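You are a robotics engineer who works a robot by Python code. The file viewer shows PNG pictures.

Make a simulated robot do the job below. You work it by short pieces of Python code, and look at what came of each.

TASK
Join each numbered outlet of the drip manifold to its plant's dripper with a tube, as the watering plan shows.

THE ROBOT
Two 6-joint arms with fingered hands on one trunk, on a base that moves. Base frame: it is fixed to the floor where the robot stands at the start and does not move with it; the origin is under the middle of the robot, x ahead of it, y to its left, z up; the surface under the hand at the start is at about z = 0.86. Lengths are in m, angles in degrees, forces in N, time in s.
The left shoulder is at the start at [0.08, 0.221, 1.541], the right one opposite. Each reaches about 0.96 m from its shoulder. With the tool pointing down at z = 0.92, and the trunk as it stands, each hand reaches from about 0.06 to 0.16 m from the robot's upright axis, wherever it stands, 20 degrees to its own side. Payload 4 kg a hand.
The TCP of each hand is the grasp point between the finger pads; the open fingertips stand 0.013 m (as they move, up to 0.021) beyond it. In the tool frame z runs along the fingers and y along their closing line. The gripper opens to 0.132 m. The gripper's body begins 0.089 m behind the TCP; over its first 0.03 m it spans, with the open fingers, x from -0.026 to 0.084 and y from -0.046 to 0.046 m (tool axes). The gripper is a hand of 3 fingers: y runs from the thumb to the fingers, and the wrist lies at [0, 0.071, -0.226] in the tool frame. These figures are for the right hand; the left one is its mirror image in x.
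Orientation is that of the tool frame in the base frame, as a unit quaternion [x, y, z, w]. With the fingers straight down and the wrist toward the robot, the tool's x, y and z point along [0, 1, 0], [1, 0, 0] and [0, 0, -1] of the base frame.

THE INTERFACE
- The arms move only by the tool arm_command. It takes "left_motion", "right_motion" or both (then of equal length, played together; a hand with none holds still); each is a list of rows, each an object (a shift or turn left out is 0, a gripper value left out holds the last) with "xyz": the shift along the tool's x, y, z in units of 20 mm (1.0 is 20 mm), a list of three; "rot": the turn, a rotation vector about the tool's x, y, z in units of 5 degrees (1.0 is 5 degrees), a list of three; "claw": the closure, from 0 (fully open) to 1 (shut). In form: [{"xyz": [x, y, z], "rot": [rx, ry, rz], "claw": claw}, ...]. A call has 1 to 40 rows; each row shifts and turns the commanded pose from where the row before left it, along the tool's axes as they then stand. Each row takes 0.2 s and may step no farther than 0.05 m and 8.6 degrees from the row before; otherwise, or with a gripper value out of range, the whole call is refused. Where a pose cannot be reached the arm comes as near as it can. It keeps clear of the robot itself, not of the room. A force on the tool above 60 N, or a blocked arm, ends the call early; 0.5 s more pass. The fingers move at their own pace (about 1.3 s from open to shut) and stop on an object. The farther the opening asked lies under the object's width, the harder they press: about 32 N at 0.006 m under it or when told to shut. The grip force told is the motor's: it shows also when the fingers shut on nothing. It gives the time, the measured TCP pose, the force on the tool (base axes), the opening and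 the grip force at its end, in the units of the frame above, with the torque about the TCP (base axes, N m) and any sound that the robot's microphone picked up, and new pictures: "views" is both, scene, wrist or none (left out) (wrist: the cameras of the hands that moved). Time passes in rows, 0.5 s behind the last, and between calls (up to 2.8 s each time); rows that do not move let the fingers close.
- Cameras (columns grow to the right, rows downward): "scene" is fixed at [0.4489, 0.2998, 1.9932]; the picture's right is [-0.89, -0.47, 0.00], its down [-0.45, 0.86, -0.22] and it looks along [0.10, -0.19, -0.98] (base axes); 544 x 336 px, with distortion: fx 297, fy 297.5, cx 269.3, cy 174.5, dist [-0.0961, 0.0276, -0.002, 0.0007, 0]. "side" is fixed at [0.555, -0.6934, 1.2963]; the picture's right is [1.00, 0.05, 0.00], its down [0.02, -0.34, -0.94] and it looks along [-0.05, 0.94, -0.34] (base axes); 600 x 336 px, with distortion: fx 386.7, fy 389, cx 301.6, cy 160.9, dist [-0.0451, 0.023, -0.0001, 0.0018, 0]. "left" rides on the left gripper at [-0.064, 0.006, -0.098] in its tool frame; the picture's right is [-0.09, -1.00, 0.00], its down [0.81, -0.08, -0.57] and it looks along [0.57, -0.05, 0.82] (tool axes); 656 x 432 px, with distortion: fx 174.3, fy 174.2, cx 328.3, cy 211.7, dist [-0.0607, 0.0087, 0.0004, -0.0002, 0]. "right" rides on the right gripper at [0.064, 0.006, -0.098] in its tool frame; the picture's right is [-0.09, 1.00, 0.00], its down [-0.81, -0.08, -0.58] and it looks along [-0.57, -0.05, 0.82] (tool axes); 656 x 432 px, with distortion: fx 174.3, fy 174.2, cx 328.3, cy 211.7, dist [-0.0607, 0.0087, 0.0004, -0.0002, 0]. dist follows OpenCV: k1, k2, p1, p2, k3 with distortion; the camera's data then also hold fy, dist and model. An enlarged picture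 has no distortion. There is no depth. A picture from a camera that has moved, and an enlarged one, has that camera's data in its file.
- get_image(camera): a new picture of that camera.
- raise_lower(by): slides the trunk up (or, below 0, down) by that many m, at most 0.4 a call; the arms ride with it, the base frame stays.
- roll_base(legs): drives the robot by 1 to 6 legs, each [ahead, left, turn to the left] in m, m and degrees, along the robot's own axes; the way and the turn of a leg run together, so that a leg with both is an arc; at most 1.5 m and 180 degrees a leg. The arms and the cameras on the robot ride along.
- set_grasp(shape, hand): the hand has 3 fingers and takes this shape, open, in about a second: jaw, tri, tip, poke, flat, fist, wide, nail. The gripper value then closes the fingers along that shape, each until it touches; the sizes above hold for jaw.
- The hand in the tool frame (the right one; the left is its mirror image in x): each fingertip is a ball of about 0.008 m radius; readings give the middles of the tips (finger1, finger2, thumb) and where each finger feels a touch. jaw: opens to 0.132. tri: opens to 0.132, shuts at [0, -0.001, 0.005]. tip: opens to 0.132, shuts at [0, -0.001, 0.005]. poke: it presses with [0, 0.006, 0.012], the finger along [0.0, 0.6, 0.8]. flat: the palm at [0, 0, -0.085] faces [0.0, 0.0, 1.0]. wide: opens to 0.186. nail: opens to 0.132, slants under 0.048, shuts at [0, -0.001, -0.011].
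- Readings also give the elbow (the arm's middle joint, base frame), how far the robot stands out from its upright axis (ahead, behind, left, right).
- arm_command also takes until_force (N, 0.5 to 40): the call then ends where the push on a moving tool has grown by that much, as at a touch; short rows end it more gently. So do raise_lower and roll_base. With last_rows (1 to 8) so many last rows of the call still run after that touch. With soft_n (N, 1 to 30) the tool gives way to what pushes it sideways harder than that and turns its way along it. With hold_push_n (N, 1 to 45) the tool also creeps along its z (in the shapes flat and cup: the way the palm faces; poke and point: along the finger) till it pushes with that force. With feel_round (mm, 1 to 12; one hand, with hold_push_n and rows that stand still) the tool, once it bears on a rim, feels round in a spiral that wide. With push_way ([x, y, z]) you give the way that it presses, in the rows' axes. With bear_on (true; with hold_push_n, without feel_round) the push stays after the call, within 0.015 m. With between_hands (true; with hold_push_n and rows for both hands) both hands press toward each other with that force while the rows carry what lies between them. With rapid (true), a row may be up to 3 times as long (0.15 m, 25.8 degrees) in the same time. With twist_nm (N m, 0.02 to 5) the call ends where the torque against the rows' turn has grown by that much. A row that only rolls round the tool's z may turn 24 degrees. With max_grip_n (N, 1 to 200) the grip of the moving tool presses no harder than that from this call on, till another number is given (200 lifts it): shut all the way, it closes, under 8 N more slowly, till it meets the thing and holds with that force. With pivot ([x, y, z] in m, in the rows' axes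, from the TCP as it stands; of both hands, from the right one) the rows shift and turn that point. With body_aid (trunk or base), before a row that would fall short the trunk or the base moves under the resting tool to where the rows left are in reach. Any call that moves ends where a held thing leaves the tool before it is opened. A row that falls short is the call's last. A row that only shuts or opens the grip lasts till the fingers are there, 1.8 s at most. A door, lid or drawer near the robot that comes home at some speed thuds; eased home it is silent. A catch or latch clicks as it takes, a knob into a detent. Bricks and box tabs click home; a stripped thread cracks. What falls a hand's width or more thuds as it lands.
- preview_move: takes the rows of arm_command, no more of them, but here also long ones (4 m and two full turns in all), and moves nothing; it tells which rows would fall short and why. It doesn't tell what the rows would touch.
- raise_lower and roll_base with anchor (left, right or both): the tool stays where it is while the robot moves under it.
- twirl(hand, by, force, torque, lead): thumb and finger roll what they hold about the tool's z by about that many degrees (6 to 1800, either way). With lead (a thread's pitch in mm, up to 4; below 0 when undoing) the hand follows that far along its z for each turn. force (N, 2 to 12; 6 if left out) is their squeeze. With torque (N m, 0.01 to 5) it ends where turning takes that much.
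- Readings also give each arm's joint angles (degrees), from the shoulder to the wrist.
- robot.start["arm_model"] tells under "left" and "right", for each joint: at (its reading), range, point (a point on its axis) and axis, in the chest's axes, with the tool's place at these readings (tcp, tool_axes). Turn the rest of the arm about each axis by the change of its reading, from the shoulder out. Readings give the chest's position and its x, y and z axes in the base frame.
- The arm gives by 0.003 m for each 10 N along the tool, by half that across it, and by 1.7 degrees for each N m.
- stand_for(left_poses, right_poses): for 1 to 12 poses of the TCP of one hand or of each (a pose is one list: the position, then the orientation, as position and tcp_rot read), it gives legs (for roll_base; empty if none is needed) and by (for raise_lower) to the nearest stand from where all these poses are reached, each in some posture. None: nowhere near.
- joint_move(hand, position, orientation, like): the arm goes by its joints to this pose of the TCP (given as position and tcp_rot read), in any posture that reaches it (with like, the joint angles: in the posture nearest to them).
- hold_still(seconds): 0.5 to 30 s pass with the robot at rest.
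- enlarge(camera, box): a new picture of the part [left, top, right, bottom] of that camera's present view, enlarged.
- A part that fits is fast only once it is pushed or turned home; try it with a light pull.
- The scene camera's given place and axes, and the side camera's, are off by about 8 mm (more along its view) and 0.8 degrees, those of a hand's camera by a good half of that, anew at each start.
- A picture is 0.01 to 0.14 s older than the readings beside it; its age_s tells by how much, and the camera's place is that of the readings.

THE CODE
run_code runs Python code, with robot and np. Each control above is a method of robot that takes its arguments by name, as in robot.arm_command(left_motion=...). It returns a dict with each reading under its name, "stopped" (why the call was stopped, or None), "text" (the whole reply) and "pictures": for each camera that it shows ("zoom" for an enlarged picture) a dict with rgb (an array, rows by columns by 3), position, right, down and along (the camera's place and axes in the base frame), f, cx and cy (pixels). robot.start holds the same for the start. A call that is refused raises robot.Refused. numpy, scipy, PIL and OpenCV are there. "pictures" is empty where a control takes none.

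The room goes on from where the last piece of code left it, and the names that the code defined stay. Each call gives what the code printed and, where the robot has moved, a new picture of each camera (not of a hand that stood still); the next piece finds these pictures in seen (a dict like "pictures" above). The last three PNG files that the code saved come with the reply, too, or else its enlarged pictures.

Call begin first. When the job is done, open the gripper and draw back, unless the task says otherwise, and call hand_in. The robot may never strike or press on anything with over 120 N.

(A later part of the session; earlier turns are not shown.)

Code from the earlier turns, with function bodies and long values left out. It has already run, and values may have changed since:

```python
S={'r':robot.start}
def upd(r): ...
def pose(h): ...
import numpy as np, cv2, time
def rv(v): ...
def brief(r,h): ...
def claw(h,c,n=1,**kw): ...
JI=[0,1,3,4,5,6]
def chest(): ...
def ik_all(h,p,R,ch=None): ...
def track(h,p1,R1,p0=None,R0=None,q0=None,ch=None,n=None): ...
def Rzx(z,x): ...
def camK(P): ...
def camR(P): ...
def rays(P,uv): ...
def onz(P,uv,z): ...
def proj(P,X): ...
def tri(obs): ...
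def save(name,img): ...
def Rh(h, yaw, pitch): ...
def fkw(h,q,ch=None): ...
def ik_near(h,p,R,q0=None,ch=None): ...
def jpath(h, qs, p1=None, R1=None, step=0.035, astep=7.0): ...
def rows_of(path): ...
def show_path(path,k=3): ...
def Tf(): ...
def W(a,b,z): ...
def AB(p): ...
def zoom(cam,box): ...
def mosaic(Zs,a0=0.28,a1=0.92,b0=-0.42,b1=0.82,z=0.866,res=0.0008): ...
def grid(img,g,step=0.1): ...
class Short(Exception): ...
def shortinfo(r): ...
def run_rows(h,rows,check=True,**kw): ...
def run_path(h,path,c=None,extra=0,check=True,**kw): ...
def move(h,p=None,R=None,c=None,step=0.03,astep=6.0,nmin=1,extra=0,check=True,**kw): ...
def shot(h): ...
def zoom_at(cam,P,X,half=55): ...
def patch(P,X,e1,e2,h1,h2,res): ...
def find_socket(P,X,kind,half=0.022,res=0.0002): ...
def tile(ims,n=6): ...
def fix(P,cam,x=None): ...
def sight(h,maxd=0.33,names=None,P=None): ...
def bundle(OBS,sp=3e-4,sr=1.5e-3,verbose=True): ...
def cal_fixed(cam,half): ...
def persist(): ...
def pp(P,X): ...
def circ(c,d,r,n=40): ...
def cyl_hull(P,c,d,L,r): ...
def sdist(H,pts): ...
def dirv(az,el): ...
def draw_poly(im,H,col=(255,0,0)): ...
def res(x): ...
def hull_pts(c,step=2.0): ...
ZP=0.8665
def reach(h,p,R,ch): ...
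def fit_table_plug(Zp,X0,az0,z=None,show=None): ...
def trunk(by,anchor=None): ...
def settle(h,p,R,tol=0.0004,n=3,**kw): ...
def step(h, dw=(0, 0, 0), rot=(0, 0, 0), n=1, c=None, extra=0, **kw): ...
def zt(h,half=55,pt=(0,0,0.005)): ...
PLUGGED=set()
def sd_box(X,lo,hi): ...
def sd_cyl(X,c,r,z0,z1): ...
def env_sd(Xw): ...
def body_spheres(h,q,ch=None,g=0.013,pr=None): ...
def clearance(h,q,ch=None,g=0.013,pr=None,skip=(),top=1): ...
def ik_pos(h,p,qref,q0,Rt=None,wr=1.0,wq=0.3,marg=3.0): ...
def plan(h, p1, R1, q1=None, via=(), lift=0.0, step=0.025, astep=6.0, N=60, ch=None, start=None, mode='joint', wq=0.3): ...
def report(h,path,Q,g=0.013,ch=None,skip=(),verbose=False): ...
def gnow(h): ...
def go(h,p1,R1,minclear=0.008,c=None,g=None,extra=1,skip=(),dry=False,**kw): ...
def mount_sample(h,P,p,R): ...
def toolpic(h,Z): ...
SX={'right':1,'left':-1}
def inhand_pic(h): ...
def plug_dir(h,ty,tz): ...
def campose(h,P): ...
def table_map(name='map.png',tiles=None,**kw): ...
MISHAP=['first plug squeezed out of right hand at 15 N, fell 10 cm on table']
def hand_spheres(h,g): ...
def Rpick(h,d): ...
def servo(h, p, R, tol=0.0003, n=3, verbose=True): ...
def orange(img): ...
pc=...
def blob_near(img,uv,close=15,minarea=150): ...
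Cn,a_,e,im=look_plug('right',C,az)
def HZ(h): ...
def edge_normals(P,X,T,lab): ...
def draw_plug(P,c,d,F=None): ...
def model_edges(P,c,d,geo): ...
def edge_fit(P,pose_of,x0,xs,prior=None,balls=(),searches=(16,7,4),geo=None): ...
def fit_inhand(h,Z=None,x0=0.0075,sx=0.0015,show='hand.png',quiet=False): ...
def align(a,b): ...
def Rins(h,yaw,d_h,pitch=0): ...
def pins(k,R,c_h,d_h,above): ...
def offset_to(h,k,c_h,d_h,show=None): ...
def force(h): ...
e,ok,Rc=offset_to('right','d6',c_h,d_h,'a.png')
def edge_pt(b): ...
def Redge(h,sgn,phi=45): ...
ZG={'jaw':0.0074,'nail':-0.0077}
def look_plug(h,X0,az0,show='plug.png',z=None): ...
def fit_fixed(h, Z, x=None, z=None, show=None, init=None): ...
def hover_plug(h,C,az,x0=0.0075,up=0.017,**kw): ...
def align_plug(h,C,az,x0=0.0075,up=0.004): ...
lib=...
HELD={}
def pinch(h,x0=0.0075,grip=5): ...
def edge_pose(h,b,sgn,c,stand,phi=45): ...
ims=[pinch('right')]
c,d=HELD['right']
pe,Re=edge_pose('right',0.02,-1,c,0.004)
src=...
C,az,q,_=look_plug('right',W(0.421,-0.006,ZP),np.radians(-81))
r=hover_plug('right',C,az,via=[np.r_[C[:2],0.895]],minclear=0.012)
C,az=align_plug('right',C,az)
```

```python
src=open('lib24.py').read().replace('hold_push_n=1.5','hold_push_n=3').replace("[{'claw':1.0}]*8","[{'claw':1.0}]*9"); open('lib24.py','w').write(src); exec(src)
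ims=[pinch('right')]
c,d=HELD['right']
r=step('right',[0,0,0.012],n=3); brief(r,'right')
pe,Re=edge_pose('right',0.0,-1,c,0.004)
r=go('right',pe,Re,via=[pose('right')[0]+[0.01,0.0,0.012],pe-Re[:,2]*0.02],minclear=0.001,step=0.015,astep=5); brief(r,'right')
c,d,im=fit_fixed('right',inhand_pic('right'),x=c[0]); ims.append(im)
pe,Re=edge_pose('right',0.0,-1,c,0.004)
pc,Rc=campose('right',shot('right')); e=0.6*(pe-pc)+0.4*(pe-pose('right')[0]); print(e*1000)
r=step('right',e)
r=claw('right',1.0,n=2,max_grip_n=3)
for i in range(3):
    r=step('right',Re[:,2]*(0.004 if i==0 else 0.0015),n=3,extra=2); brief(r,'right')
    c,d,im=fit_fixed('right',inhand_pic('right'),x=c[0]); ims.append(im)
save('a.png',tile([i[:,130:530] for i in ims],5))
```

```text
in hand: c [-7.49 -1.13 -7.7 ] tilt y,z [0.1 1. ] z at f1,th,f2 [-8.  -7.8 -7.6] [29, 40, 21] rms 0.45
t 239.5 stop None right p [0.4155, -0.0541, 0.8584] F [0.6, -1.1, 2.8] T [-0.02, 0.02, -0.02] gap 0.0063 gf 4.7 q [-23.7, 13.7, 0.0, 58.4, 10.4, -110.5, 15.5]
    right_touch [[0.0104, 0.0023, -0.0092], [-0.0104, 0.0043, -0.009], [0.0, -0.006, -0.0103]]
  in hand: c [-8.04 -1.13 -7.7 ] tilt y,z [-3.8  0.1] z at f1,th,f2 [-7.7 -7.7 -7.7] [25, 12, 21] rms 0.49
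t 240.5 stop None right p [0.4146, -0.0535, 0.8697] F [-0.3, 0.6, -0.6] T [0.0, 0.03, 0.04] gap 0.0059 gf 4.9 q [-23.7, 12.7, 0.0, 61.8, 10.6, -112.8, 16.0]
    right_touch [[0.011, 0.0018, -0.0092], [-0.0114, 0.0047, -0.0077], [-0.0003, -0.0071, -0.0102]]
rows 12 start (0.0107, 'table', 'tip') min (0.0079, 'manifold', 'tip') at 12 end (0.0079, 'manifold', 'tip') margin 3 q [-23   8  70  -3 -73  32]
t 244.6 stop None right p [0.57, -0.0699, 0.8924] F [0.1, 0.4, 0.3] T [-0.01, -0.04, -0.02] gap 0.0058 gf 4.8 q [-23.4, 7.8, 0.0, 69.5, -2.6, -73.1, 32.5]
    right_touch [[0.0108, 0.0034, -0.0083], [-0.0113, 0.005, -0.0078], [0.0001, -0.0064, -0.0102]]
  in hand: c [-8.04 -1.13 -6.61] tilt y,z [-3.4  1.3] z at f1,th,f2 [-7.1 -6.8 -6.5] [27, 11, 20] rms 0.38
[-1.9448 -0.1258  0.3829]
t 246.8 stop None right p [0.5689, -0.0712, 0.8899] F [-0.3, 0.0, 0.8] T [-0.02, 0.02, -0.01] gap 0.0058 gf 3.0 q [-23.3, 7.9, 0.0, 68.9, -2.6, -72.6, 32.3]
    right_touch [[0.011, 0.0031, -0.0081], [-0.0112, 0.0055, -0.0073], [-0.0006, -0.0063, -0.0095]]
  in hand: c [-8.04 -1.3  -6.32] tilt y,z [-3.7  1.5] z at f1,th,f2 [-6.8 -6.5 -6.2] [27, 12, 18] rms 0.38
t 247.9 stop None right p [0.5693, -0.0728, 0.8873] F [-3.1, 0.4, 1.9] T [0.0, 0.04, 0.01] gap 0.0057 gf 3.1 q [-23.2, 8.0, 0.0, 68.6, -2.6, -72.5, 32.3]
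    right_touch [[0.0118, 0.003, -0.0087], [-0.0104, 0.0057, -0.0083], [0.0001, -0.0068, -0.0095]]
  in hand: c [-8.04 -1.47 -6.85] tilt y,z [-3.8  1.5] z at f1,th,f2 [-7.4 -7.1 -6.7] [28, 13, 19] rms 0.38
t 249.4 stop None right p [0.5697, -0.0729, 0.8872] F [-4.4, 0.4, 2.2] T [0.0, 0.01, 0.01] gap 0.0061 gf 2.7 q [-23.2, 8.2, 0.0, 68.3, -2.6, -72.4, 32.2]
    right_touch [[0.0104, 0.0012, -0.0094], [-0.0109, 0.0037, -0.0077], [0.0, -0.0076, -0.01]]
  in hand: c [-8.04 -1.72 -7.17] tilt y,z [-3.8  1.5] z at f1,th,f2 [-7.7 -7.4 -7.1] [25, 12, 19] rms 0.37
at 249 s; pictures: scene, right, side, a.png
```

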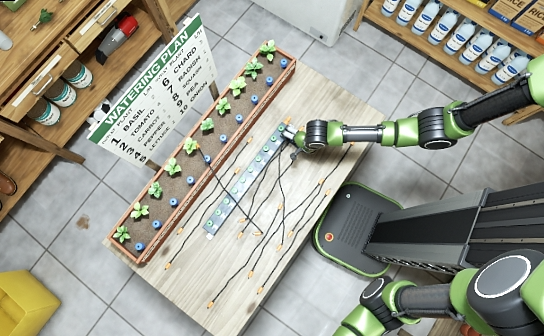

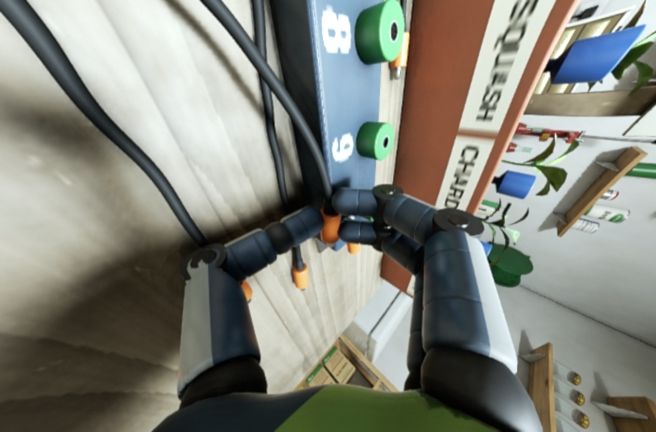

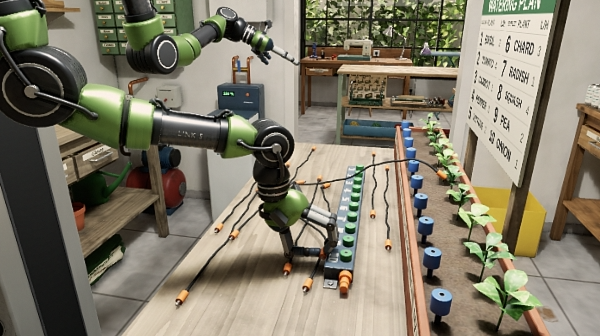

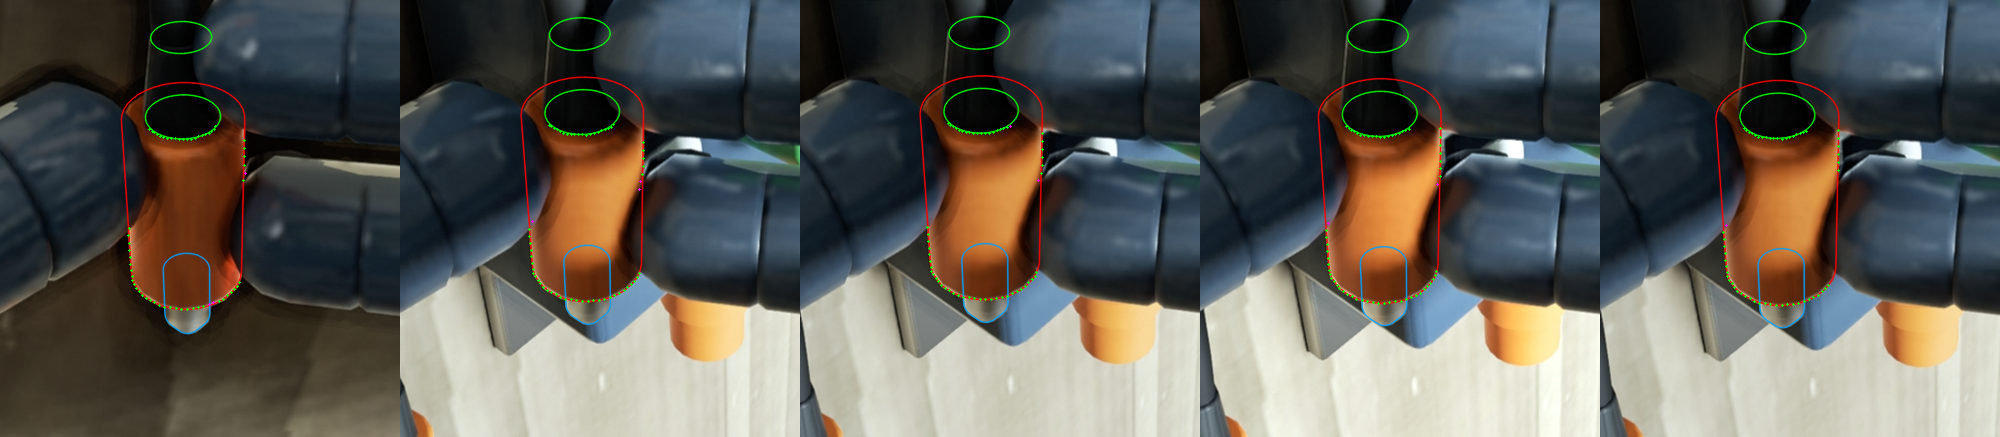

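```python
ims=[]
r=claw('right',1.0,n=2,max_grip_n=2)
for i in range(6):
    c,d,im=fit_fixed('right',inhand_pic('right'),x=c[0]); ims.append(im)
    if c[2]<-0.0103: break
    r=step('right',Re[:,2]*0.001,n=2,extra=2); brief(r,'right'); print(r['right_fingertips'])
save('a.png',tile([i[:,130:530] for i in ims],6))
```

```text
in hand: c [-8.04 -1.77 -7.25] tilt y,z [-3.8  1.4] z at f1,th,f2 [-7.8 -7.5 -7.2] [25, 12, 19] rms 0.39
t 250.8 stop None right p [0.5697, -0.0718, 0.8877] F [-6.4, 1.0, 4.2] T [-0.01, -0.03, -0.04] gap 0.0068 gf 2.3 q [-23.1, 8.3, 0.0, 68.0, -2.6, -72.2, 32.2]
    right_touch [[0.0116, 0.0014, -0.0085], [-0.0107, 0.0037, -0.0088], [0.0002, -0.0067, -0.0095]]
[[0.0124, 0.008, -0.0107], [-0.0119, 0.0109, -0.0113], [0.0005, -0.0146, -0.0121]]
  in hand: c [-8.04 -1.8  -7.79] tilt y,z [-3.7  1.6] z at f1,th,f2 [-8.4 -8.  -7.7] [28, 14, 19] rms 0.34
t 251.9 stop None right p [0.5706, -0.0722, 0.8856] F [-7.7, -1.1, 3.1] T [0.02, -0.03, 0.03] gap 0.0072 gf 2.0 q [-23.1, 8.5, 0.0, 67.4, -2.6, -71.8, 32.2]
    right_touch [[0.0112, 0.0024, -0.0099], [-0.0112, 0.0044, -0.009], [-0.0002, -0.008, -0.0106]]
[[0.0121, 0.008, -0.0112], [-0.0119, 0.0109, -0.0113], [-0.0004, -0.0156, -0.0122]]
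  in hand: c [-8.04 -2.14 -8.58] tilt y,z [-3.1  2.4] z at f1,th,f2 [-9.4 -8.9 -8.4] [28, 16, 19] rms 0.46
t 252.8 stop None right p [0.5711, -0.0719, 0.8855] F [-6.6, 0.8, 0.2] T [-0.05, -0.01, 0.01] gap 0.0073 gf 1.8 q [-23.1, 8.6, 0.0, 67.2, -2.6, -71.7, 32.2]
    right_touch [[0.0108, 0.001, -0.0104], [-0.0108, 0.0034, -0.0098], [0.0004, -0.0092, -0.0092]]
[[0.0121, 0.008, -0.0112], [-0.0119, 0.0109, -0.0113], [-0.0001, -0.0151, -0.011]]
  in hand: c [-8.04 -2.54 -9.1 ] tilt y,z [-2.8  2.8] z at f1,th,f2 [-10.1  -9.5  -8.9] [29, 17, 21] rms 0.46
t 253.7 stop None right p [0.5715, -0.0721, 0.8853] F [-8.2, 2.4, 1.9] T [-0.02, -0.06, -0.01] gap 0.0071 gf 2.7 q [-23.0, 8.7, 0.0, 66.9, -2.5, -71.6, 32.0]
    right_touch [[0.0113, 0.0008, -0.0062], [-0.0109, 0.0035, -0.0098], [0.0003, -0.0092, -0.0101]]
[[0.0121, 0.008, -0.0112], [-0.0119, 0.0109, -0.0113], [-0.0001, -0.0151, -0.011]]
  in hand: c [-8.04 -2.82 -9.39] tilt y,z [-2.8  2.9] z at f1,th,f2 [-10.4  -9.8  -9.2] [29, 18, 20] rms 0.45
t 254.6 stop None right p [0.5716, -0.0721, 0.8853] F [-8.2, 2.0, 2.9] T [0.02, -0.04, 0.02] gap 0.0077 gf 1.9 q [-23.0, 8.7, 0.0, 66.9, -2.5, -71.6, 32.0]
    right_touch [[0.0114, 0.0023, -0.007], [-0.0118, 0.0028, -0.0106], [0.0001, -0.0094, -0.0099]]
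[[0.0121, 0.008, -0.0112], [-0.0119, 0.0109, -0.0113], [-0.0001, -0.0151, -0.011]]
  in hand: c [-8.04 -2.9  -9.45] tilt y,z [-2.8  2.9] z at f1,th,f2 [-10.5  -9.9  -9.2] [29, 18, 20] rms 0.47
t 255.5 stop None right p [0.572, -0.0727, 0.8839] F [-10.4, 1.7, 4.3] T [0.05, -0.02, 0.01] gap 0.0077 gf 2.0 q [-22.9, 8.8, 0.0, 66.7, -2.5, -71.4, 31.9]
    right_touch [[0.0101, 0.0018, -0.0055], [-0.0115, 0.0031, -0.0106], [0.0004, -0.009, -0.0108]]
[[0.0121, 0.008, -0.0112], [-0.0119, 0.0109, -0.0113], [-0.0002, -0.0157, -0.0105]]
at 256 s; pictures: scene, right, side
```

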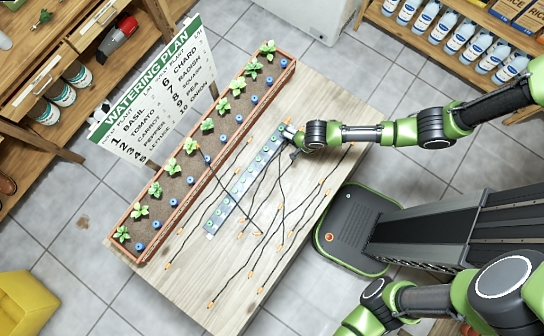

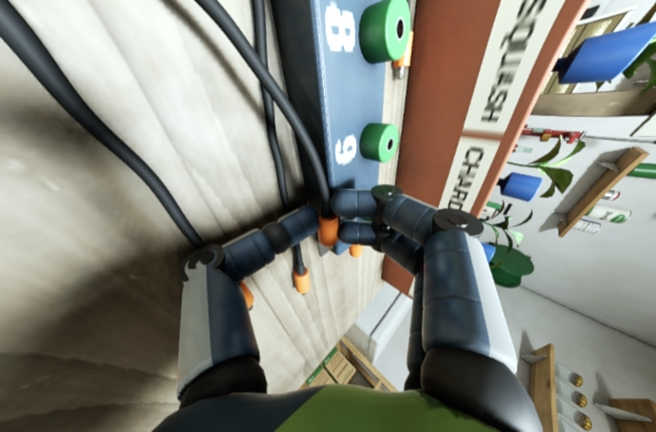

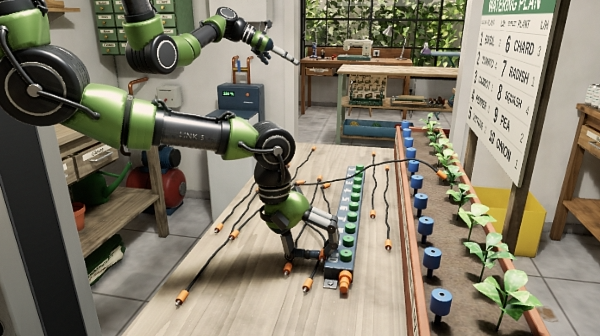

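```python
ims=[]
r=step('right',-Re[:,2]*0.004,n=2,extra=1); r=claw('right',1.0,n=3,max_grip_n=3); brief(r,'right')
c,d,im=fit_fixed('right',inhand_pic('right'),x=c[0]); ims.append(im)
r=step('right',Re[:,1]*0.0025)
for i in range(5):
    r=step('right',Re[:,2]*(0.0025 if i==0 else 0.001),n=2,extra=2); brief(r,'right')
    c,d,im=fit_fixed('right',inhand_pic('right'),x=c[0]); ims.append(im)
    if c[2]<-0.0108: break
r=step('right',-Re[:,2]*0.006,n=3,extra=1); r=claw('right',1.0,n=3,max_grip_n=6); brief(r,'right'); print(r['right_fingertips'])
c,d,im=fit_fixed('right',inhand_pic('right'),x=c[0]); ims.append(im)
save('a.png',tile([i[:,130:530] for i in ims],4))
```

```text
t 257.0 stop None right p [0.5712, -0.0724, 0.885] F [-4.5, 0.1, -1.2] T [0.04, 0.01, 0.0] gap 0.0068 gf 2.4 q [-23.1, 8.5, 0.0, 67.4, -2.6, -71.8, 32.1]
    right_touch [[0.0106, 0.0009, -0.0111], [-0.011, 0.003, -0.0105], [0.0001, -0.0092, -0.0097]]
  in hand: c [-8.04 -2.75 -9.  ] tilt y,z [-2.2  2.3] z at f1,th,f2 [-9.8 -9.3 -8.8] [29, 18, 20] rms 0.45
t 258.7 stop None right p [0.5728, -0.0727, 0.8875] F [-7.5, 0.9, 1.9] T [0.01, -0.02, 0.01] gap 0.0073 gf 2.6 q [-22.9, 9.0, 0.0, 67.0, -2.5, -71.9, 32.0]
    right_touch [[0.0108, 0.002, -0.0117], [-0.0108, 0.0041, -0.0113], [0.0002, -0.0079, -0.0111]]
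  in hand: c [ -8.04  -2.19 -11.56] tilt y,z [-1.9  0.8] z at f1,th,f2 [-11.8 -11.7 -11.5] [28, 20, 21] rms 0.42
t 260.4 stop None right p [0.572, -0.0719, 0.89] F [-0.6, 0.1, -0.6] T [-0.05, 0.01, -0.01] gap 0.0061 gf 6.0 q [-23.0, 8.4, 0.0, 68.4, -2.6, -72.6, 32.1]
    right_touch [[0.0108, 0.0033, -0.0124], [-0.0112, 0.005, -0.0109], [0.0002, -0.0072, -0.0112]]
[[0.0118, 0.0089, -0.0114], [-0.0122, 0.0112, -0.0101], [-0.0003, -0.0132, -0.0124]]
  in hand: c [ -8.04  -1.17 -10.62] tilt y,z [-2.2 -0.1] z at f1,th,f2 [-10.6 -10.6 -10.6] [29, 17, 21] rms 0.39
at 260 s; pictures: scene, right, side, a.png
```

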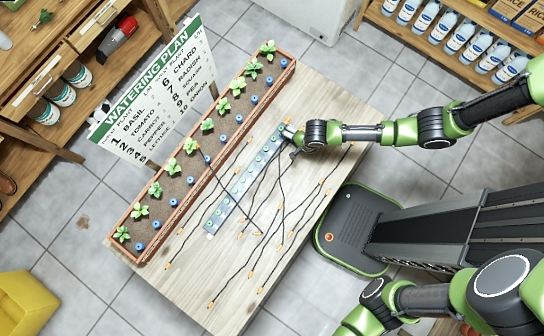

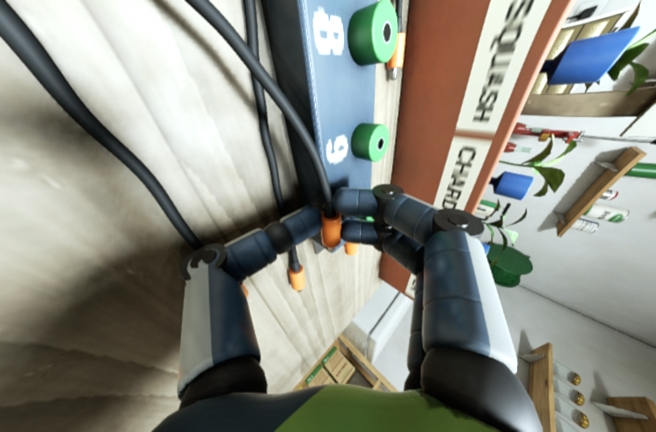

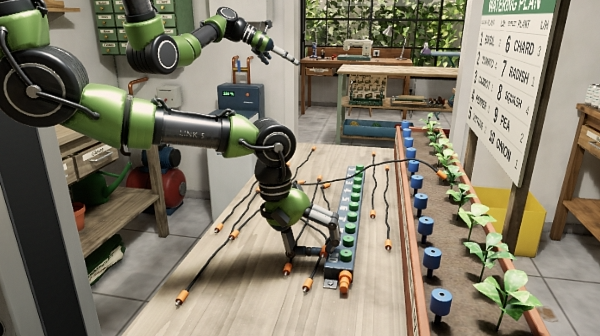

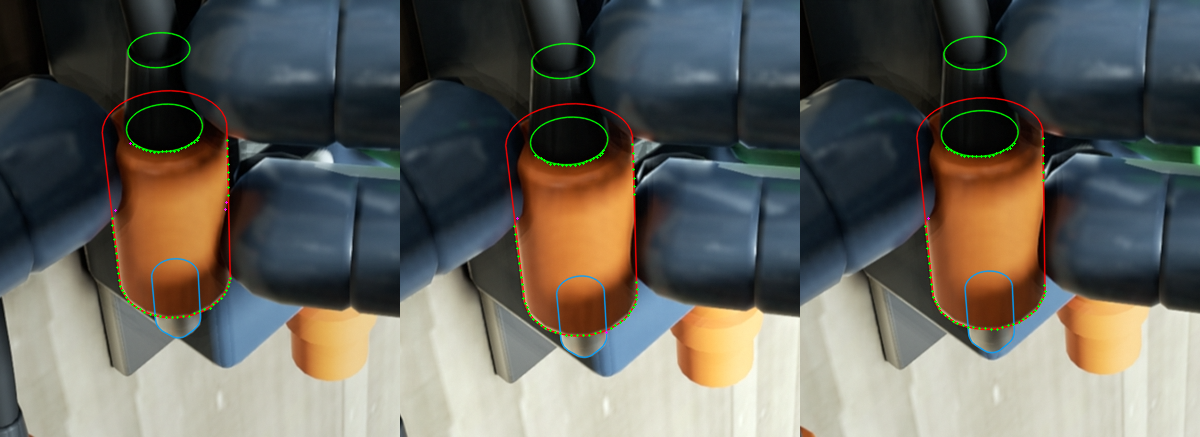

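```python
HELD['right']=(c,d); c_h,d_h=c,d
cz=chest()[0]
for dz in (-0.12,-0.16,-0.2,-0.25):
    ch=(cz+[0,0,dz],np.eye(3))
    for yaw in (-8,0,10):
        Ri=Rins('right',yaw,d_h); pi=pins('o7',Ri,c_h,d_h,-0.0093)
        for q in ik_all('right',pi,Ri,ch):
            print(dz,yaw,np.round(q[JI]).astype(int),clearance('right',q,ch,0.012,skip=('tip','dist','dj','mid','mj'),top=2))
```

```text
-0.12 -8 [-36  10  56  11  23  78] [(0.015, 'table', 'wrist'), (0.0192, 'manifold', 'prox')]
-0.12 0 [-32   8  58 -21  24 107] [(0.0116, 'table', 'wrist'), (0.0148, 'manifold', 'prox')]
-0.12 0 [-32   8  58 159 -24 -73] [(0.0117, 'table', 'wrist'), (0.0149, 'manifold', 'prox')]
-0.12 10 [-26   7  59 -50  32 133] [(0.0033, 'table', 'wrist'), (0.0103, 'manifold', 'prox')]
-0.12 10 [-26   7  59 130 -32 -47] [(0.0033, 'table', 'wrist'), (0.0103, 'manifold', 'prox')]
-0.16 -8 [ -36    6   68 -163  -15 -108] [(0.0128, 'table', 'wrist'), (0.0192, 'manifold', 'prox')]
-0.16 -8 [-36   6  68  17  15  72] [(0.0127, 'table', 'wrist'), (0.0192, 'manifold', 'prox')]
-0.16 0 [-32   5  70 -31  16 118] [(0.008, 'table', 'wrist'), (0.0148, 'manifold', 'prox')]
-0.16 0 [-32   5  70 149 -16 -62] [(0.0079, 'table', 'wrist'), (0.0148, 'manifold', 'prox')]
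-0.16 10 [-26   4  71 -62  27 147] [(0.0001, 'table', 'wrist'), (0.0103, 'manifold', 'prox')]
-0.16 10 [-26   4  71 118 -27 -33] [(-0.0001, 'table', 'wrist'), (0.0103, 'manifold', 'prox')]
-0.2 -8 [ -36    4   77 -148   -8 -123] [(0.0074, 'table', 'wrist'), (0.0191, 'manifold', 'prox')]
-0.2 -8 [-36   4  77  32   8  57] [(0.0073, 'table', 'wrist'), (0.0191, 'manifold', 'prox')]
-0.2 0 [-32   3  79 -51  10 139] [(0.0017, 'table', 'wrist'), (0.0148, 'manifold', 'prox')]
-0.2 0 [-32   3  79 128 -10 -41] [(0.0017, 'table', 'wrist'), (0.0148, 'manifold', 'prox')]
-0.2 10 [-26   2  80 104 -25 -18] [(-0.0024, 'table', 'wrist'), (0.0103, 'manifold', 'prox')]
-0.2 10 [-26   2  80 -76  25 162] [(-0.0023, 'table', 'wrist'), (0.0103, 'manifold', 'prox')]
-0.25 -8 [-36   3  88 -65  -5 154] [(-0.0011, 'table', 'wrist'), (0.0192, 'manifold', 'prox')]
-0.25 -8 [-36   3  88 114   5 -25] [(-0.0015, 'table', 'wrist'), (0.0191, 'manifold', 'prox')]
-0.25 0 [ -32    1   89 -105    8 -167] [(-0.0024, 'table', 'wrist'), (0.0148, 'manifold', 'prox')]
-0.25 0 [-32   1  89  75  -8  13] [(-0.0025, 'table', 'wrist'), (0.0148, 'manifold', 'prox')]
-0.25 10 [-26   1  90  85 -24   3] [(-0.0032, 'table', 'wrist'), (0.0103, 'manifold', 'prox')]
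at 260 s; pictures: none, as the robot has not moved
```

```python
r=go('right',W(0.55,0.06,0.97),Rh('right',10,40),via=[pose('right')[0]-Re[:,2]*0.025],step=0.02,astep=5,minclear=0.004); brief(r,'right')
r=trunk(-0.115,'right')
Ri=Rins('right',-8,d_h); pi=pins('o7',Ri,c_h,d_h,0.014)
path,Q=plan('right',pi,Ri,q1=[-36,10,0,56,11,20,78],via=[pi+[-0.02,0,0.02]],step=0.02,astep=5); report('right',path,Q,0.012,verbose=True)
r=run_path('right',path,extra=1); brief(r,'right')
c_h,d_h,im=fit_fixed('right',inhand_pic('right'),x=c_h[0],show='hand.png')
e,ok,Rc=offset_to('right','o7',c_h,d_h)
z=zoom('side',[150,120,420,280]); save('b.png',z['rgb'])
```

```text
rows 20 start (0.0045, 'manifold', 'tip') min (0.0086, 'manifold', 'tip') at 1 end (0.0739, 'manifold', 'dj') margin 43 q [-18  -6  87  55 -42  50]
t 264.9 stop None right p [0.5534, -0.0163, 0.9715] F [-0.6, -0.6, -0.3] T [0.01, -0.02, 0.0] gap 0.0066 gf 5.8 q [-18.0, -6.1, 0.0, 87.4, 55.7, -42.6, 49.1]
    right_touch [[0.0111, 0.0026, -0.011], [-0.0106, 0.0048, -0.0107], [-0.0004, -0.0076, -0.0107]]
[0.552 0.06  0.971] z [ 0.75  0.14 -0.64] [-18  -8 108  43 -55  68] (0.0738, 'manifold', 'dj')
[0.558 0.07  0.97 ] z [ 0.79  0.09 -0.6 ] [-21  -7 106  39 -48  71] (0.0704, 'o9', 'dj')
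[0.565 0.08  0.97 ] z [ 0.83  0.05 -0.56] [-25  -7 104  35 -41  73] (0.0661, 'o9', 'dj')
[0.571 0.091 0.969] z [ 0.86  0.01 -0.5 ] [-27  -6 101  30 -34  76] (0.0627, 'o9', 'dj')
[0.577 0.101 0.969] z [ 0.9  -0.02 -0.44] [-30  -5  98  27 -27  77] (0.0594, 'o8', 'tip')
[0.584 0.111 0.968] z [ 0.93 -0.04 -0.37] [-32  -4  94  24 -20  77] (0.0549, 'o8', 'tip')
[0.59  0.122 0.968] z [ 0.95 -0.05 -0.3 ] [-34  -3  90  22 -13  77] (0.051, 'o8', 'dj')
[0.596 0.132 0.967] z [ 0.97 -0.07 -0.22] [-35  -1  84  21  -5  75] (0.0468, 'o8', 'dj')
[0.603 0.139 0.964] z [ 0.99 -0.09 -0.14] [-36   2  78  21   3  73] (0.0414, 'o8', 'dj')
[0.612 0.14  0.955] z [ 0.99 -0.12 -0.07] [-37   4  70  19  11  73] (0.0313, 'o8', 'dj')
[0.62  0.142 0.947] z [ 0.99 -0.14  0.  ] [-37   8  62  14  20  75] (0.0216, 'o8', 'dj')
rows 10 start (0.0738, 'manifold', 'dj') min (0.0216, 'o8', 'dj') at 10 end (0.0216, 'o8', 'dj') margin 41 q [-37   8  62  14  20  75]
t 270.7 stop None right p [0.6296, 0.0547, 0.9462] F [-0.4, 0.1, -0.1] T [-0.04, 0.04, 0.01] gap 0.0066 gf 6.9 q [-36.8, 7.5, 0.0, 62.2, 15.1, 19.7, 74.2]
    right_touch [[0.0106, 0.0032, -0.0099], [-0.011, 0.005, -0.0114], [0.0, -0.0068, -0.0108]]
  in hand: c [ -8.04  -1.07 -10.38] tilt y,z [-1.9 -0. ] z at f1,th,f2 [-10.4 -10.4 -10.4] [28, 15, 20] rms 0.55
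  hole-tip (a,b,z) mm [  4.09   0.8  -13.42] hole-known [ 0.87 -1.33] rad 3.99 rms 0.02 ok lean [ 0.  -0.3]
at 271 s; pictures: scene, right, left, side, hand.png, b.png
```

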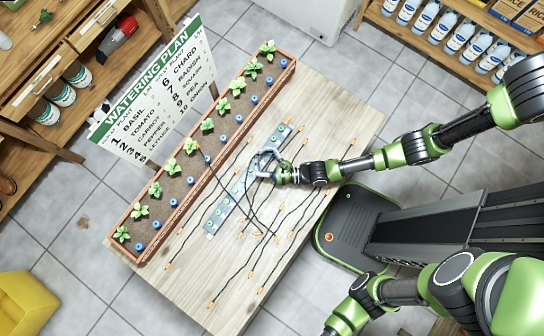

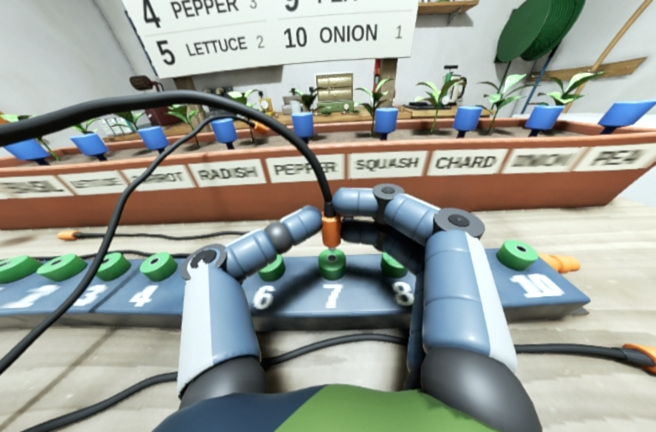

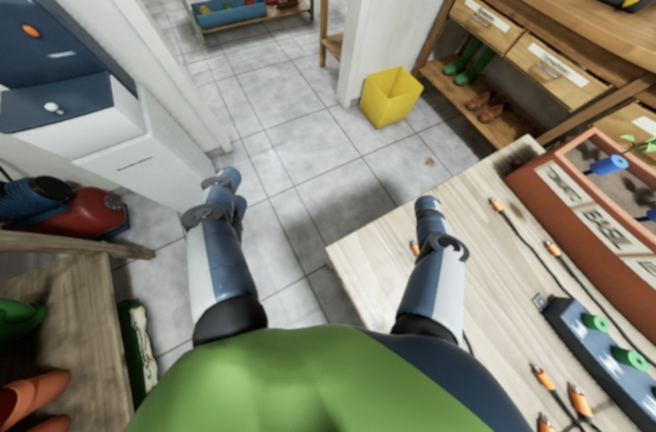

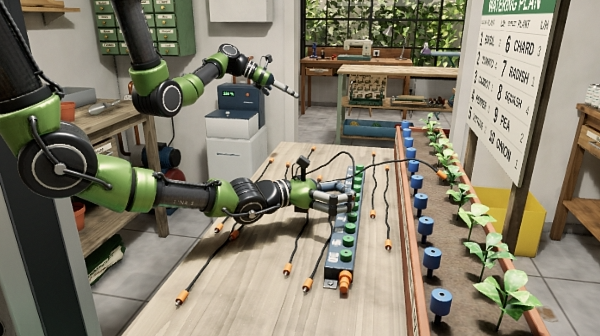

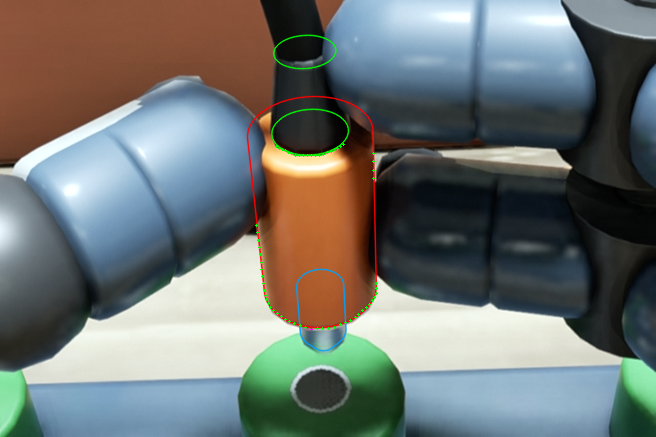

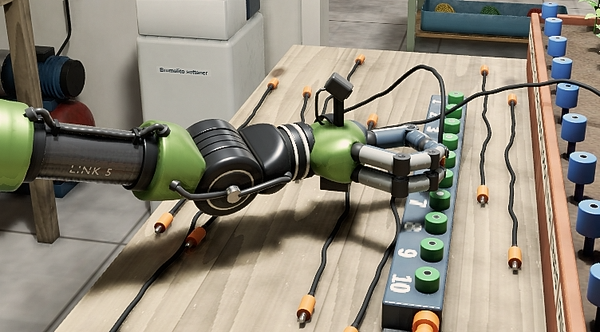

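```python
r=step('right',e+[0,0,0.008],extra=1)
e,ok,Rc=offset_to('right','o7',c_h,d_h)
r=step('right',np.r_[e[:2]*0.7,e[2]+0.002],extra=1); z0=(pose('right')[0][2]+campose('right',shot('right'))[0][2])/2
Z1=inhand_pic('right')
r=step('right',[0,0,-0.013],n=13,until_force=3); brief(r,'right'); print('down',(pose('right')[0][2]+campose('right',shot('right'))[0][2])/2-z0)
Z2=inhand_pic('right'); save('a.png',tile([Z1['rgb'],Z2['rgb']],2))
e,ok,Rc=offset_to('right','o7',c_h,d_h)
```

```text
hole-tip (a,b,z) mm [-2.01 -1.35 -7.05] hole-known [-0.43 -0.74] rad 3.99 rms 0.02 ok lean [ 0.1 -0.3]
t 274.3 stop stopped in row 8 (right hand): the force on the tool changed by as much as was asked; the commanded pose now lies on the row's line, as far along as the tool got right p [0.6359, 0.0542, 0.9308] F [0.1, 0.5, -0.6] T [0.03, 0.01, 0.01] gap 0.0066 gf 5.6 q [-36.4, 9.2, 0.0, 57.7, 12.2, 22.1, 77.2]
    right_touch [[0.011, 0.0024, -0.0102], [-0.0115, 0.0051, -0.011], [0.0004, -0.0063, -0.0108]]
down -0.004873688840884238
  hole-tip (a,b,z) mm [ 4.61 -0.73  1.86] hole-known [ 5.34 -2.12] rad 4.85 rms 0.49 BAD lean [-0.1 -0.2]
at 274 s; pictures: scene, right, side, a.png
```

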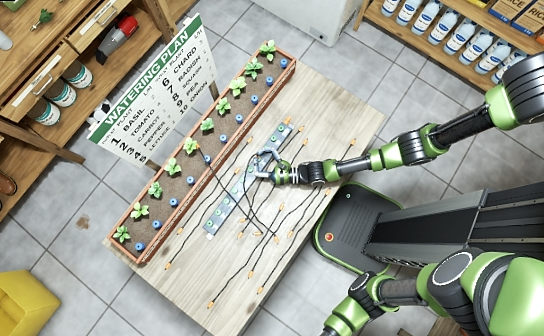

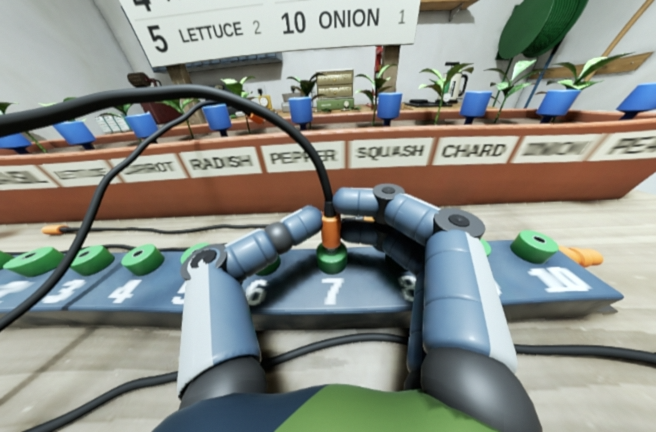

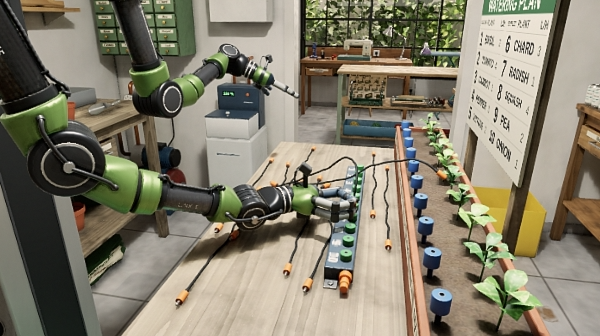

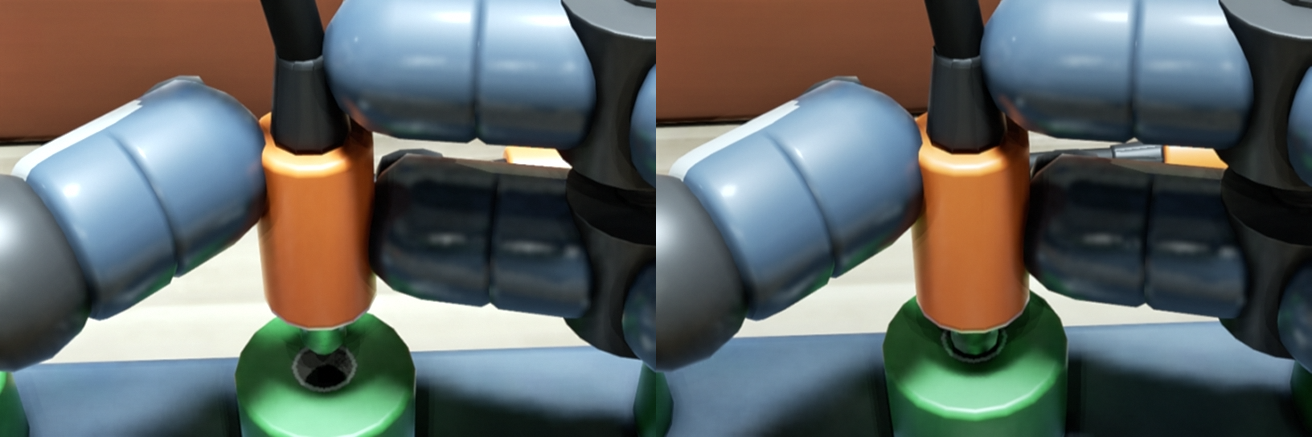

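```python
r=claw('right',1.0,n=3,max_grip_n=10); ims=[]
for i in range(10):
    r=step('right',[0,0,-0.001],extra=2); 
    print(i,r['right_position'][2],r['right_force'],r.get('right_mean force'),r['right_wrist_torque'],r.get('right_touch'),[ (k,r[k]) for k in r if 'sound' in k or 'hear' in k])
    if i%2==1: ims.append(inhand_pic('right')['rgb'][:,180:480])
    if r['right_force'][2]>14: break
ims.append(inhand_pic('right')['rgb'][:,180:480])
save('a.png',tile(ims,6))
```

```text
0 0.9308 [-0.1, 1.7, 1.8] [0.12, 1.1, 1.28] [0.02, -0.03, -0.01] [[0.011, 0.003, -0.0105], [-0.0112, 0.0052, -0.0115], [0.0007, -0.0074, -0.0103]] []
1 0.9304 [0.0, 0.5, 4.1] [0.17, 0.75, 3.56] [0.04, 0.04, -0.01] [[0.0113, 0.0031, -0.01], [-0.0113, 0.005, -0.0112], [-0.0002, -0.0066, -0.0114]] []
2 0.9306 [0.2, 1.3, 4.9] [0.25, 1.1, 4.6] [0.0, 0.06, -0.03] [[0.0109, 0.0029, -0.0097], [-0.011, 0.0055, -0.0107], [0.0003, -0.0064, -0.0108]] []
3 0.9288 [0.0, 0.5, 6.3] [-0.45, 1.39, 5.15] [0.06, 0.06, -0.02] [[0.0107, 0.0029, -0.0106], [-0.0107, 0.0046, -0.0114], [0.0001, -0.007, -0.0109]] []
4 0.9281 [-0.1, -0.5, 7.8] [0.07, 0.59, 7.66] [0.03, 0.04, 0.0] [[0.0107, 0.0027, -0.0096], [-0.0106, 0.0046, -0.0101], [-0.0001, -0.007, -0.0107]] []
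5 0.9277 [1.1, 0.6, 9.5] [-0.15, 0.05, 8.61] [0.01, 0.13, 0.01] [[0.0111, 0.0022, -0.0096], [-0.0113, 0.0055, -0.0107], [-0.0004, -0.0074, -0.011]] []
6 0.9276 [0.1, 0.4, 8.8] [-0.12, 0.58, 9.34] [0.07, 0.12, -0.04] [[0.0103, 0.003, -0.0096], [-0.011, 0.0056, -0.0109], [0.0001, -0.0073, -0.0112]] []
7 0.9272 [-0.3, -0.4, 9.9] [-0.09, -0.17, 9.93] [0.0, 0.14, 0.02] [[0.0115, 0.0028, -0.0096], [-0.0107, 0.0058, -0.0111], [0.0002, -0.0069, -0.0117]] []
8 0.9265 [-0.5, -0.5, 10.2] [-0.33, 0.21, 10.41] [0.01, 0.14, 0.02] [[0.0108, 0.0029, -0.0106], [-0.0099, 0.0054, -0.0109], [-0.0007, -0.0078, -0.0109]] []
9 0.9261 [-0.6, 0.8, 11.0] [-0.69, 0.19, 11.17] [0.05, 0.15, 0.02] [[0.0112, 0.0033, -0.0105], [-0.0107, 0.0051, -0.0106], [-0.0001, -0.007, -0.0108]] []
at 282 s; pictures: scene, right, side, a.png
```

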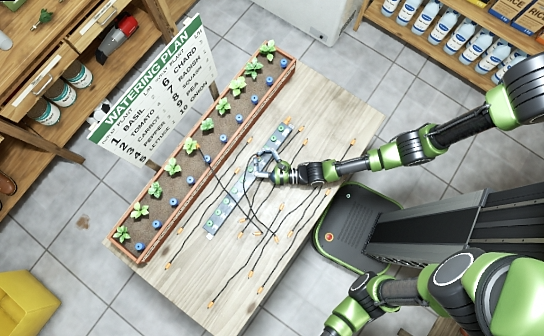

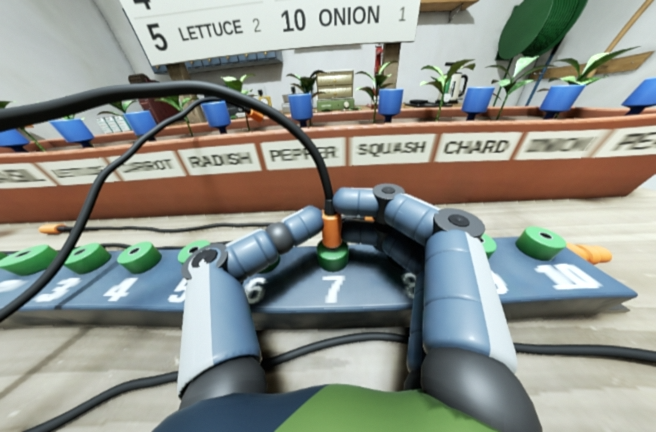

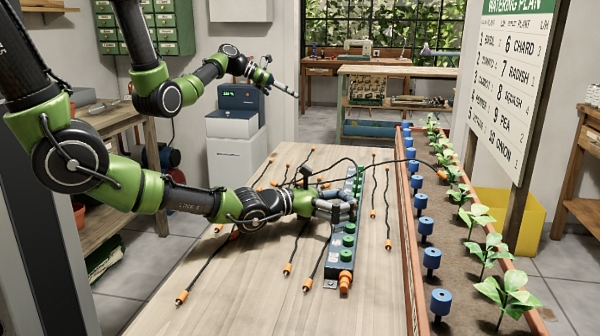

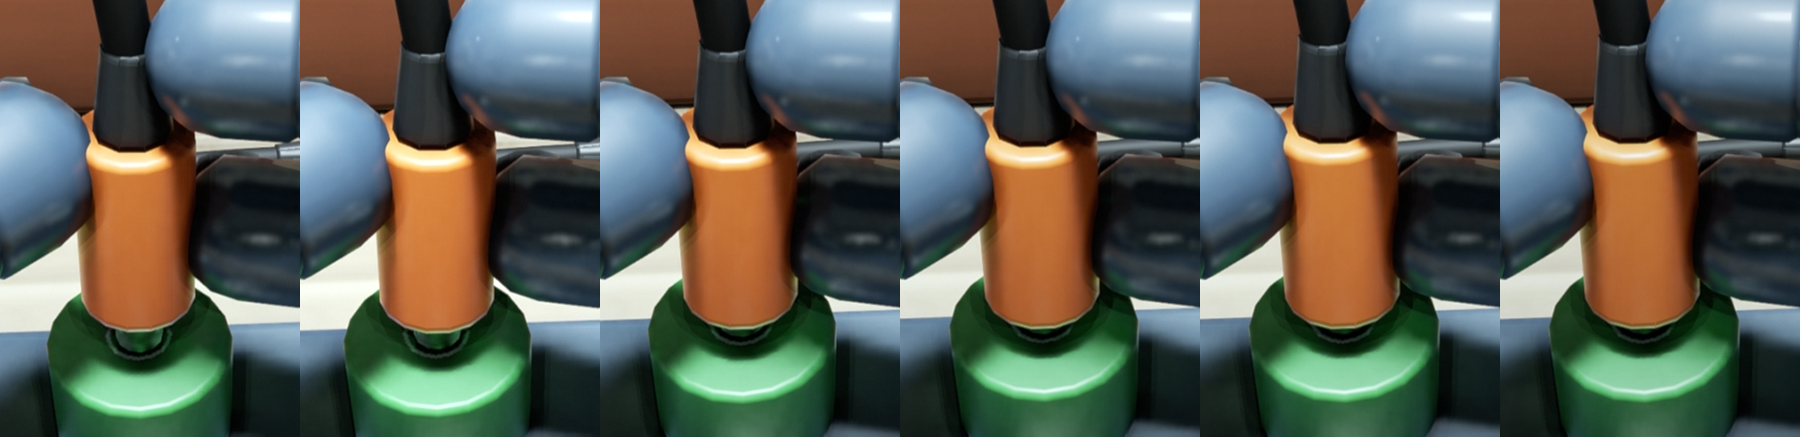

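```python
r=claw('right',1.0,n=2,max_grip_n=14); ims=[]
for i in range(14):
    r=step('right',[0,0,-0.001],extra=2); 
    print(i,r['right_position'][2],r.get('right_mean force'),r['right_wrist_torque'],r.get('right_touch'),[l for l in r['text'].split('\n') if 'sound' in l or 'hear' in l or 'click' in l])
    if i%3==1: ims.append(inhand_pic('right')['rgb'][:,180:480])
    if r['right_mean force'][2]>20: break
ims.append(inhand_pic('right')['rgb'][:,180:480])
save('a.png',tile(ims,6))
```

```text
0 0.9256 [-0.06, 1.12, 12.59] [0.0, 0.14, 0.04] [[0.0116, 0.004, -0.0105], [-0.0115, 0.0057, -0.0112], [0.0, -0.0073, -0.0121]] []
1 0.9241 [0.13, 1.84, 10.4] [0.01, 0.1, -0.05] [[0.0112, 0.0036, -0.0102], [-0.0105, 0.0059, -0.0113], [-0.0002, -0.007, -0.0118]] ['heard: snap']
2 0.9236 [-0.15, 0.39, 9.2] [0.05, 0.1, 0.01] [[0.0113, 0.0029, -0.0103], [-0.0105, 0.0053, -0.0109], [-0.0007, -0.0069, -0.0118]] []
3 0.9223 [-0.64, 0.47, 11.1] [0.02, 0.11, 0.0] [[0.0118, 0.0029, -0.0099], [-0.0111, 0.0056, -0.0112], [0.0, -0.0066, -0.0117]] []
4 0.9222 [-0.79, 1.57, 13.08] [0.07, 0.13, -0.04] [[0.0111, 0.0025, -0.0098], [-0.0108, 0.0061, -0.0107], [-0.0003, -0.0066, -0.012]] []
5 0.9221 [-0.04, 1.53, 13.64] [0.06, 0.1, -0.03] [[0.0113, 0.0027, -0.0103], [-0.0109, 0.0056, -0.0108], [-0.0005, -0.0066, -0.0112]] []
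6 0.9219 [-1.24, 1.7, 14.9] [0.06, 0.13, -0.01] [[0.0111, 0.0026, -0.0096], [-0.0109, 0.0058, -0.0115], [0.0002, -0.0063, -0.0117]] []
7 0.9213 [-2.01, 0.2, 16.82] [0.02, 0.19, -0.01] [[0.011, 0.0039, -0.01], [-0.0123, 0.0059, -0.0115], [0.0004, -0.0066, -0.0127]] []
8 0.9211 [-1.53, 0.48, 17.58] [0.0, 0.19, 0.0] [[0.011, 0.0041, -0.0102], [-0.0129, 0.0057, -0.0112], [-0.0006, -0.0074, -0.0121]] []
9 0.9209 [-2.72, 0.42, 19.95] [-0.08, 0.23, -0.04] [[0.0109, 0.0032, -0.0114], [-0.0114, 0.0054, -0.011], [0.0003, -0.0064, -0.0117]] []
10 0.9205 [-1.82, 0.64, 21.89] [-0.12, 0.29, -0.04] [[0.0116, 0.0045, -0.0112], [-0.0121, 0.0066, -0.0104], [-0.0002, -0.007, -0.012]] []
at 290 s; pictures: scene, right, side, a.png
```

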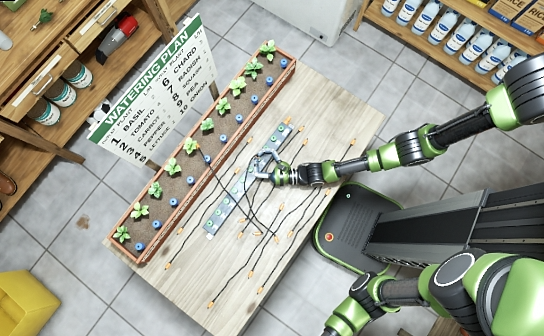

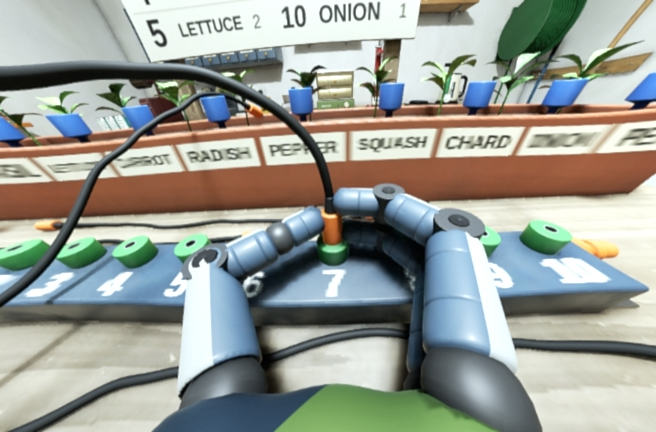

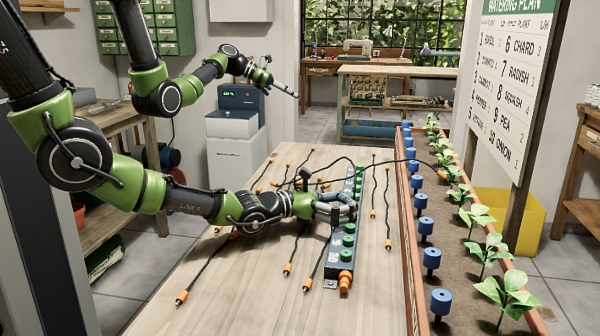

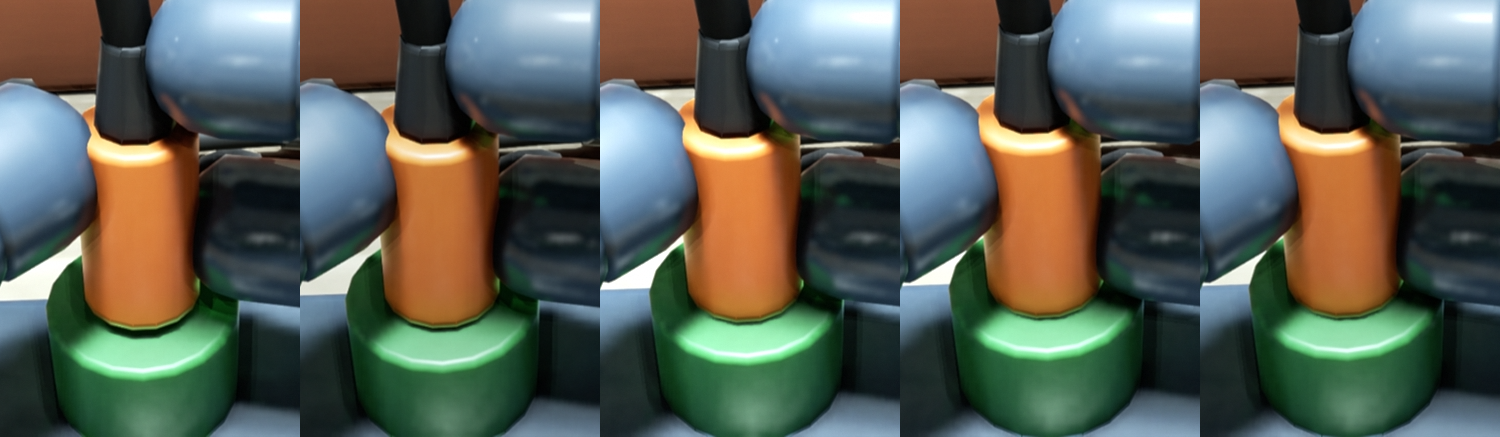

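```python
def heard(r): return [l for l in r['text'].split('\n') if 'heard' in l]
r=step('right',[0,0,-0.0],extra=2)
for i in range(14):
    fz=r['right_mean force'][2]
    if fz<-2.5: break
    r=step('right',[0,0,0.003 if fz>8 else 0.001],extra=2); print(r['right_position'][2],r['right_mean force'],heard(r))
Z1=inhand_pic('right')
r=step('right',[0,0,-0.0012],extra=1)
r=claw('right',0.83,n=3); brief(r,'right')
Rn=pose('right')[1]
r=step('right',-Rn[:,2]*0.035+[0,0,0.004],n=5,extra=1); brief(r,'right')
PLUGGED.add('o7')
Z2=inhand_pic('right'); save('a.png',tile([Z1['rgb'],Z2['rgb']],2))
```

```text
0.9205 [-1.49, 1.42, 18.46] []
0.9208 [-1.8, 1.96, 11.13] []
0.921 [-1.71, 2.76, 6.24] []
0.9215 [-1.43, 3.72, 4.33] []
0.9216 [0.6, 2.91, 2.5] []
0.9218 [0.24, 4.14, 0.2] []
0.9218 [0.13, 4.17, 0.26] []
0.9226 [-0.18, 5.13, -2.55] []
t 299.4 stop None right p [0.6351, 0.0541, 0.9227] F [-0.7, -0.1, 0.8] T [-0.02, 0.0, 0.01] gap 0.0225 gf 0.1 q [-36.4, 10.1, 0.0, 54.8, 11.3, 24.1, 78.1]
    right_touch [None, [-0.0208, 0.0405, -0.019], None]
t 300.8 stop None right p [0.5991, 0.0589, 0.9282] F [0.4, 0.9, -0.5] T [0.0, 0.0, -0.02] gap 0.0222 gf 0.1 q [-40.1, 5.2, 0.0, 62.2, 21.8, 22.7, 68.3]
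at 301 s; pictures: scene, right, side, a.png
```

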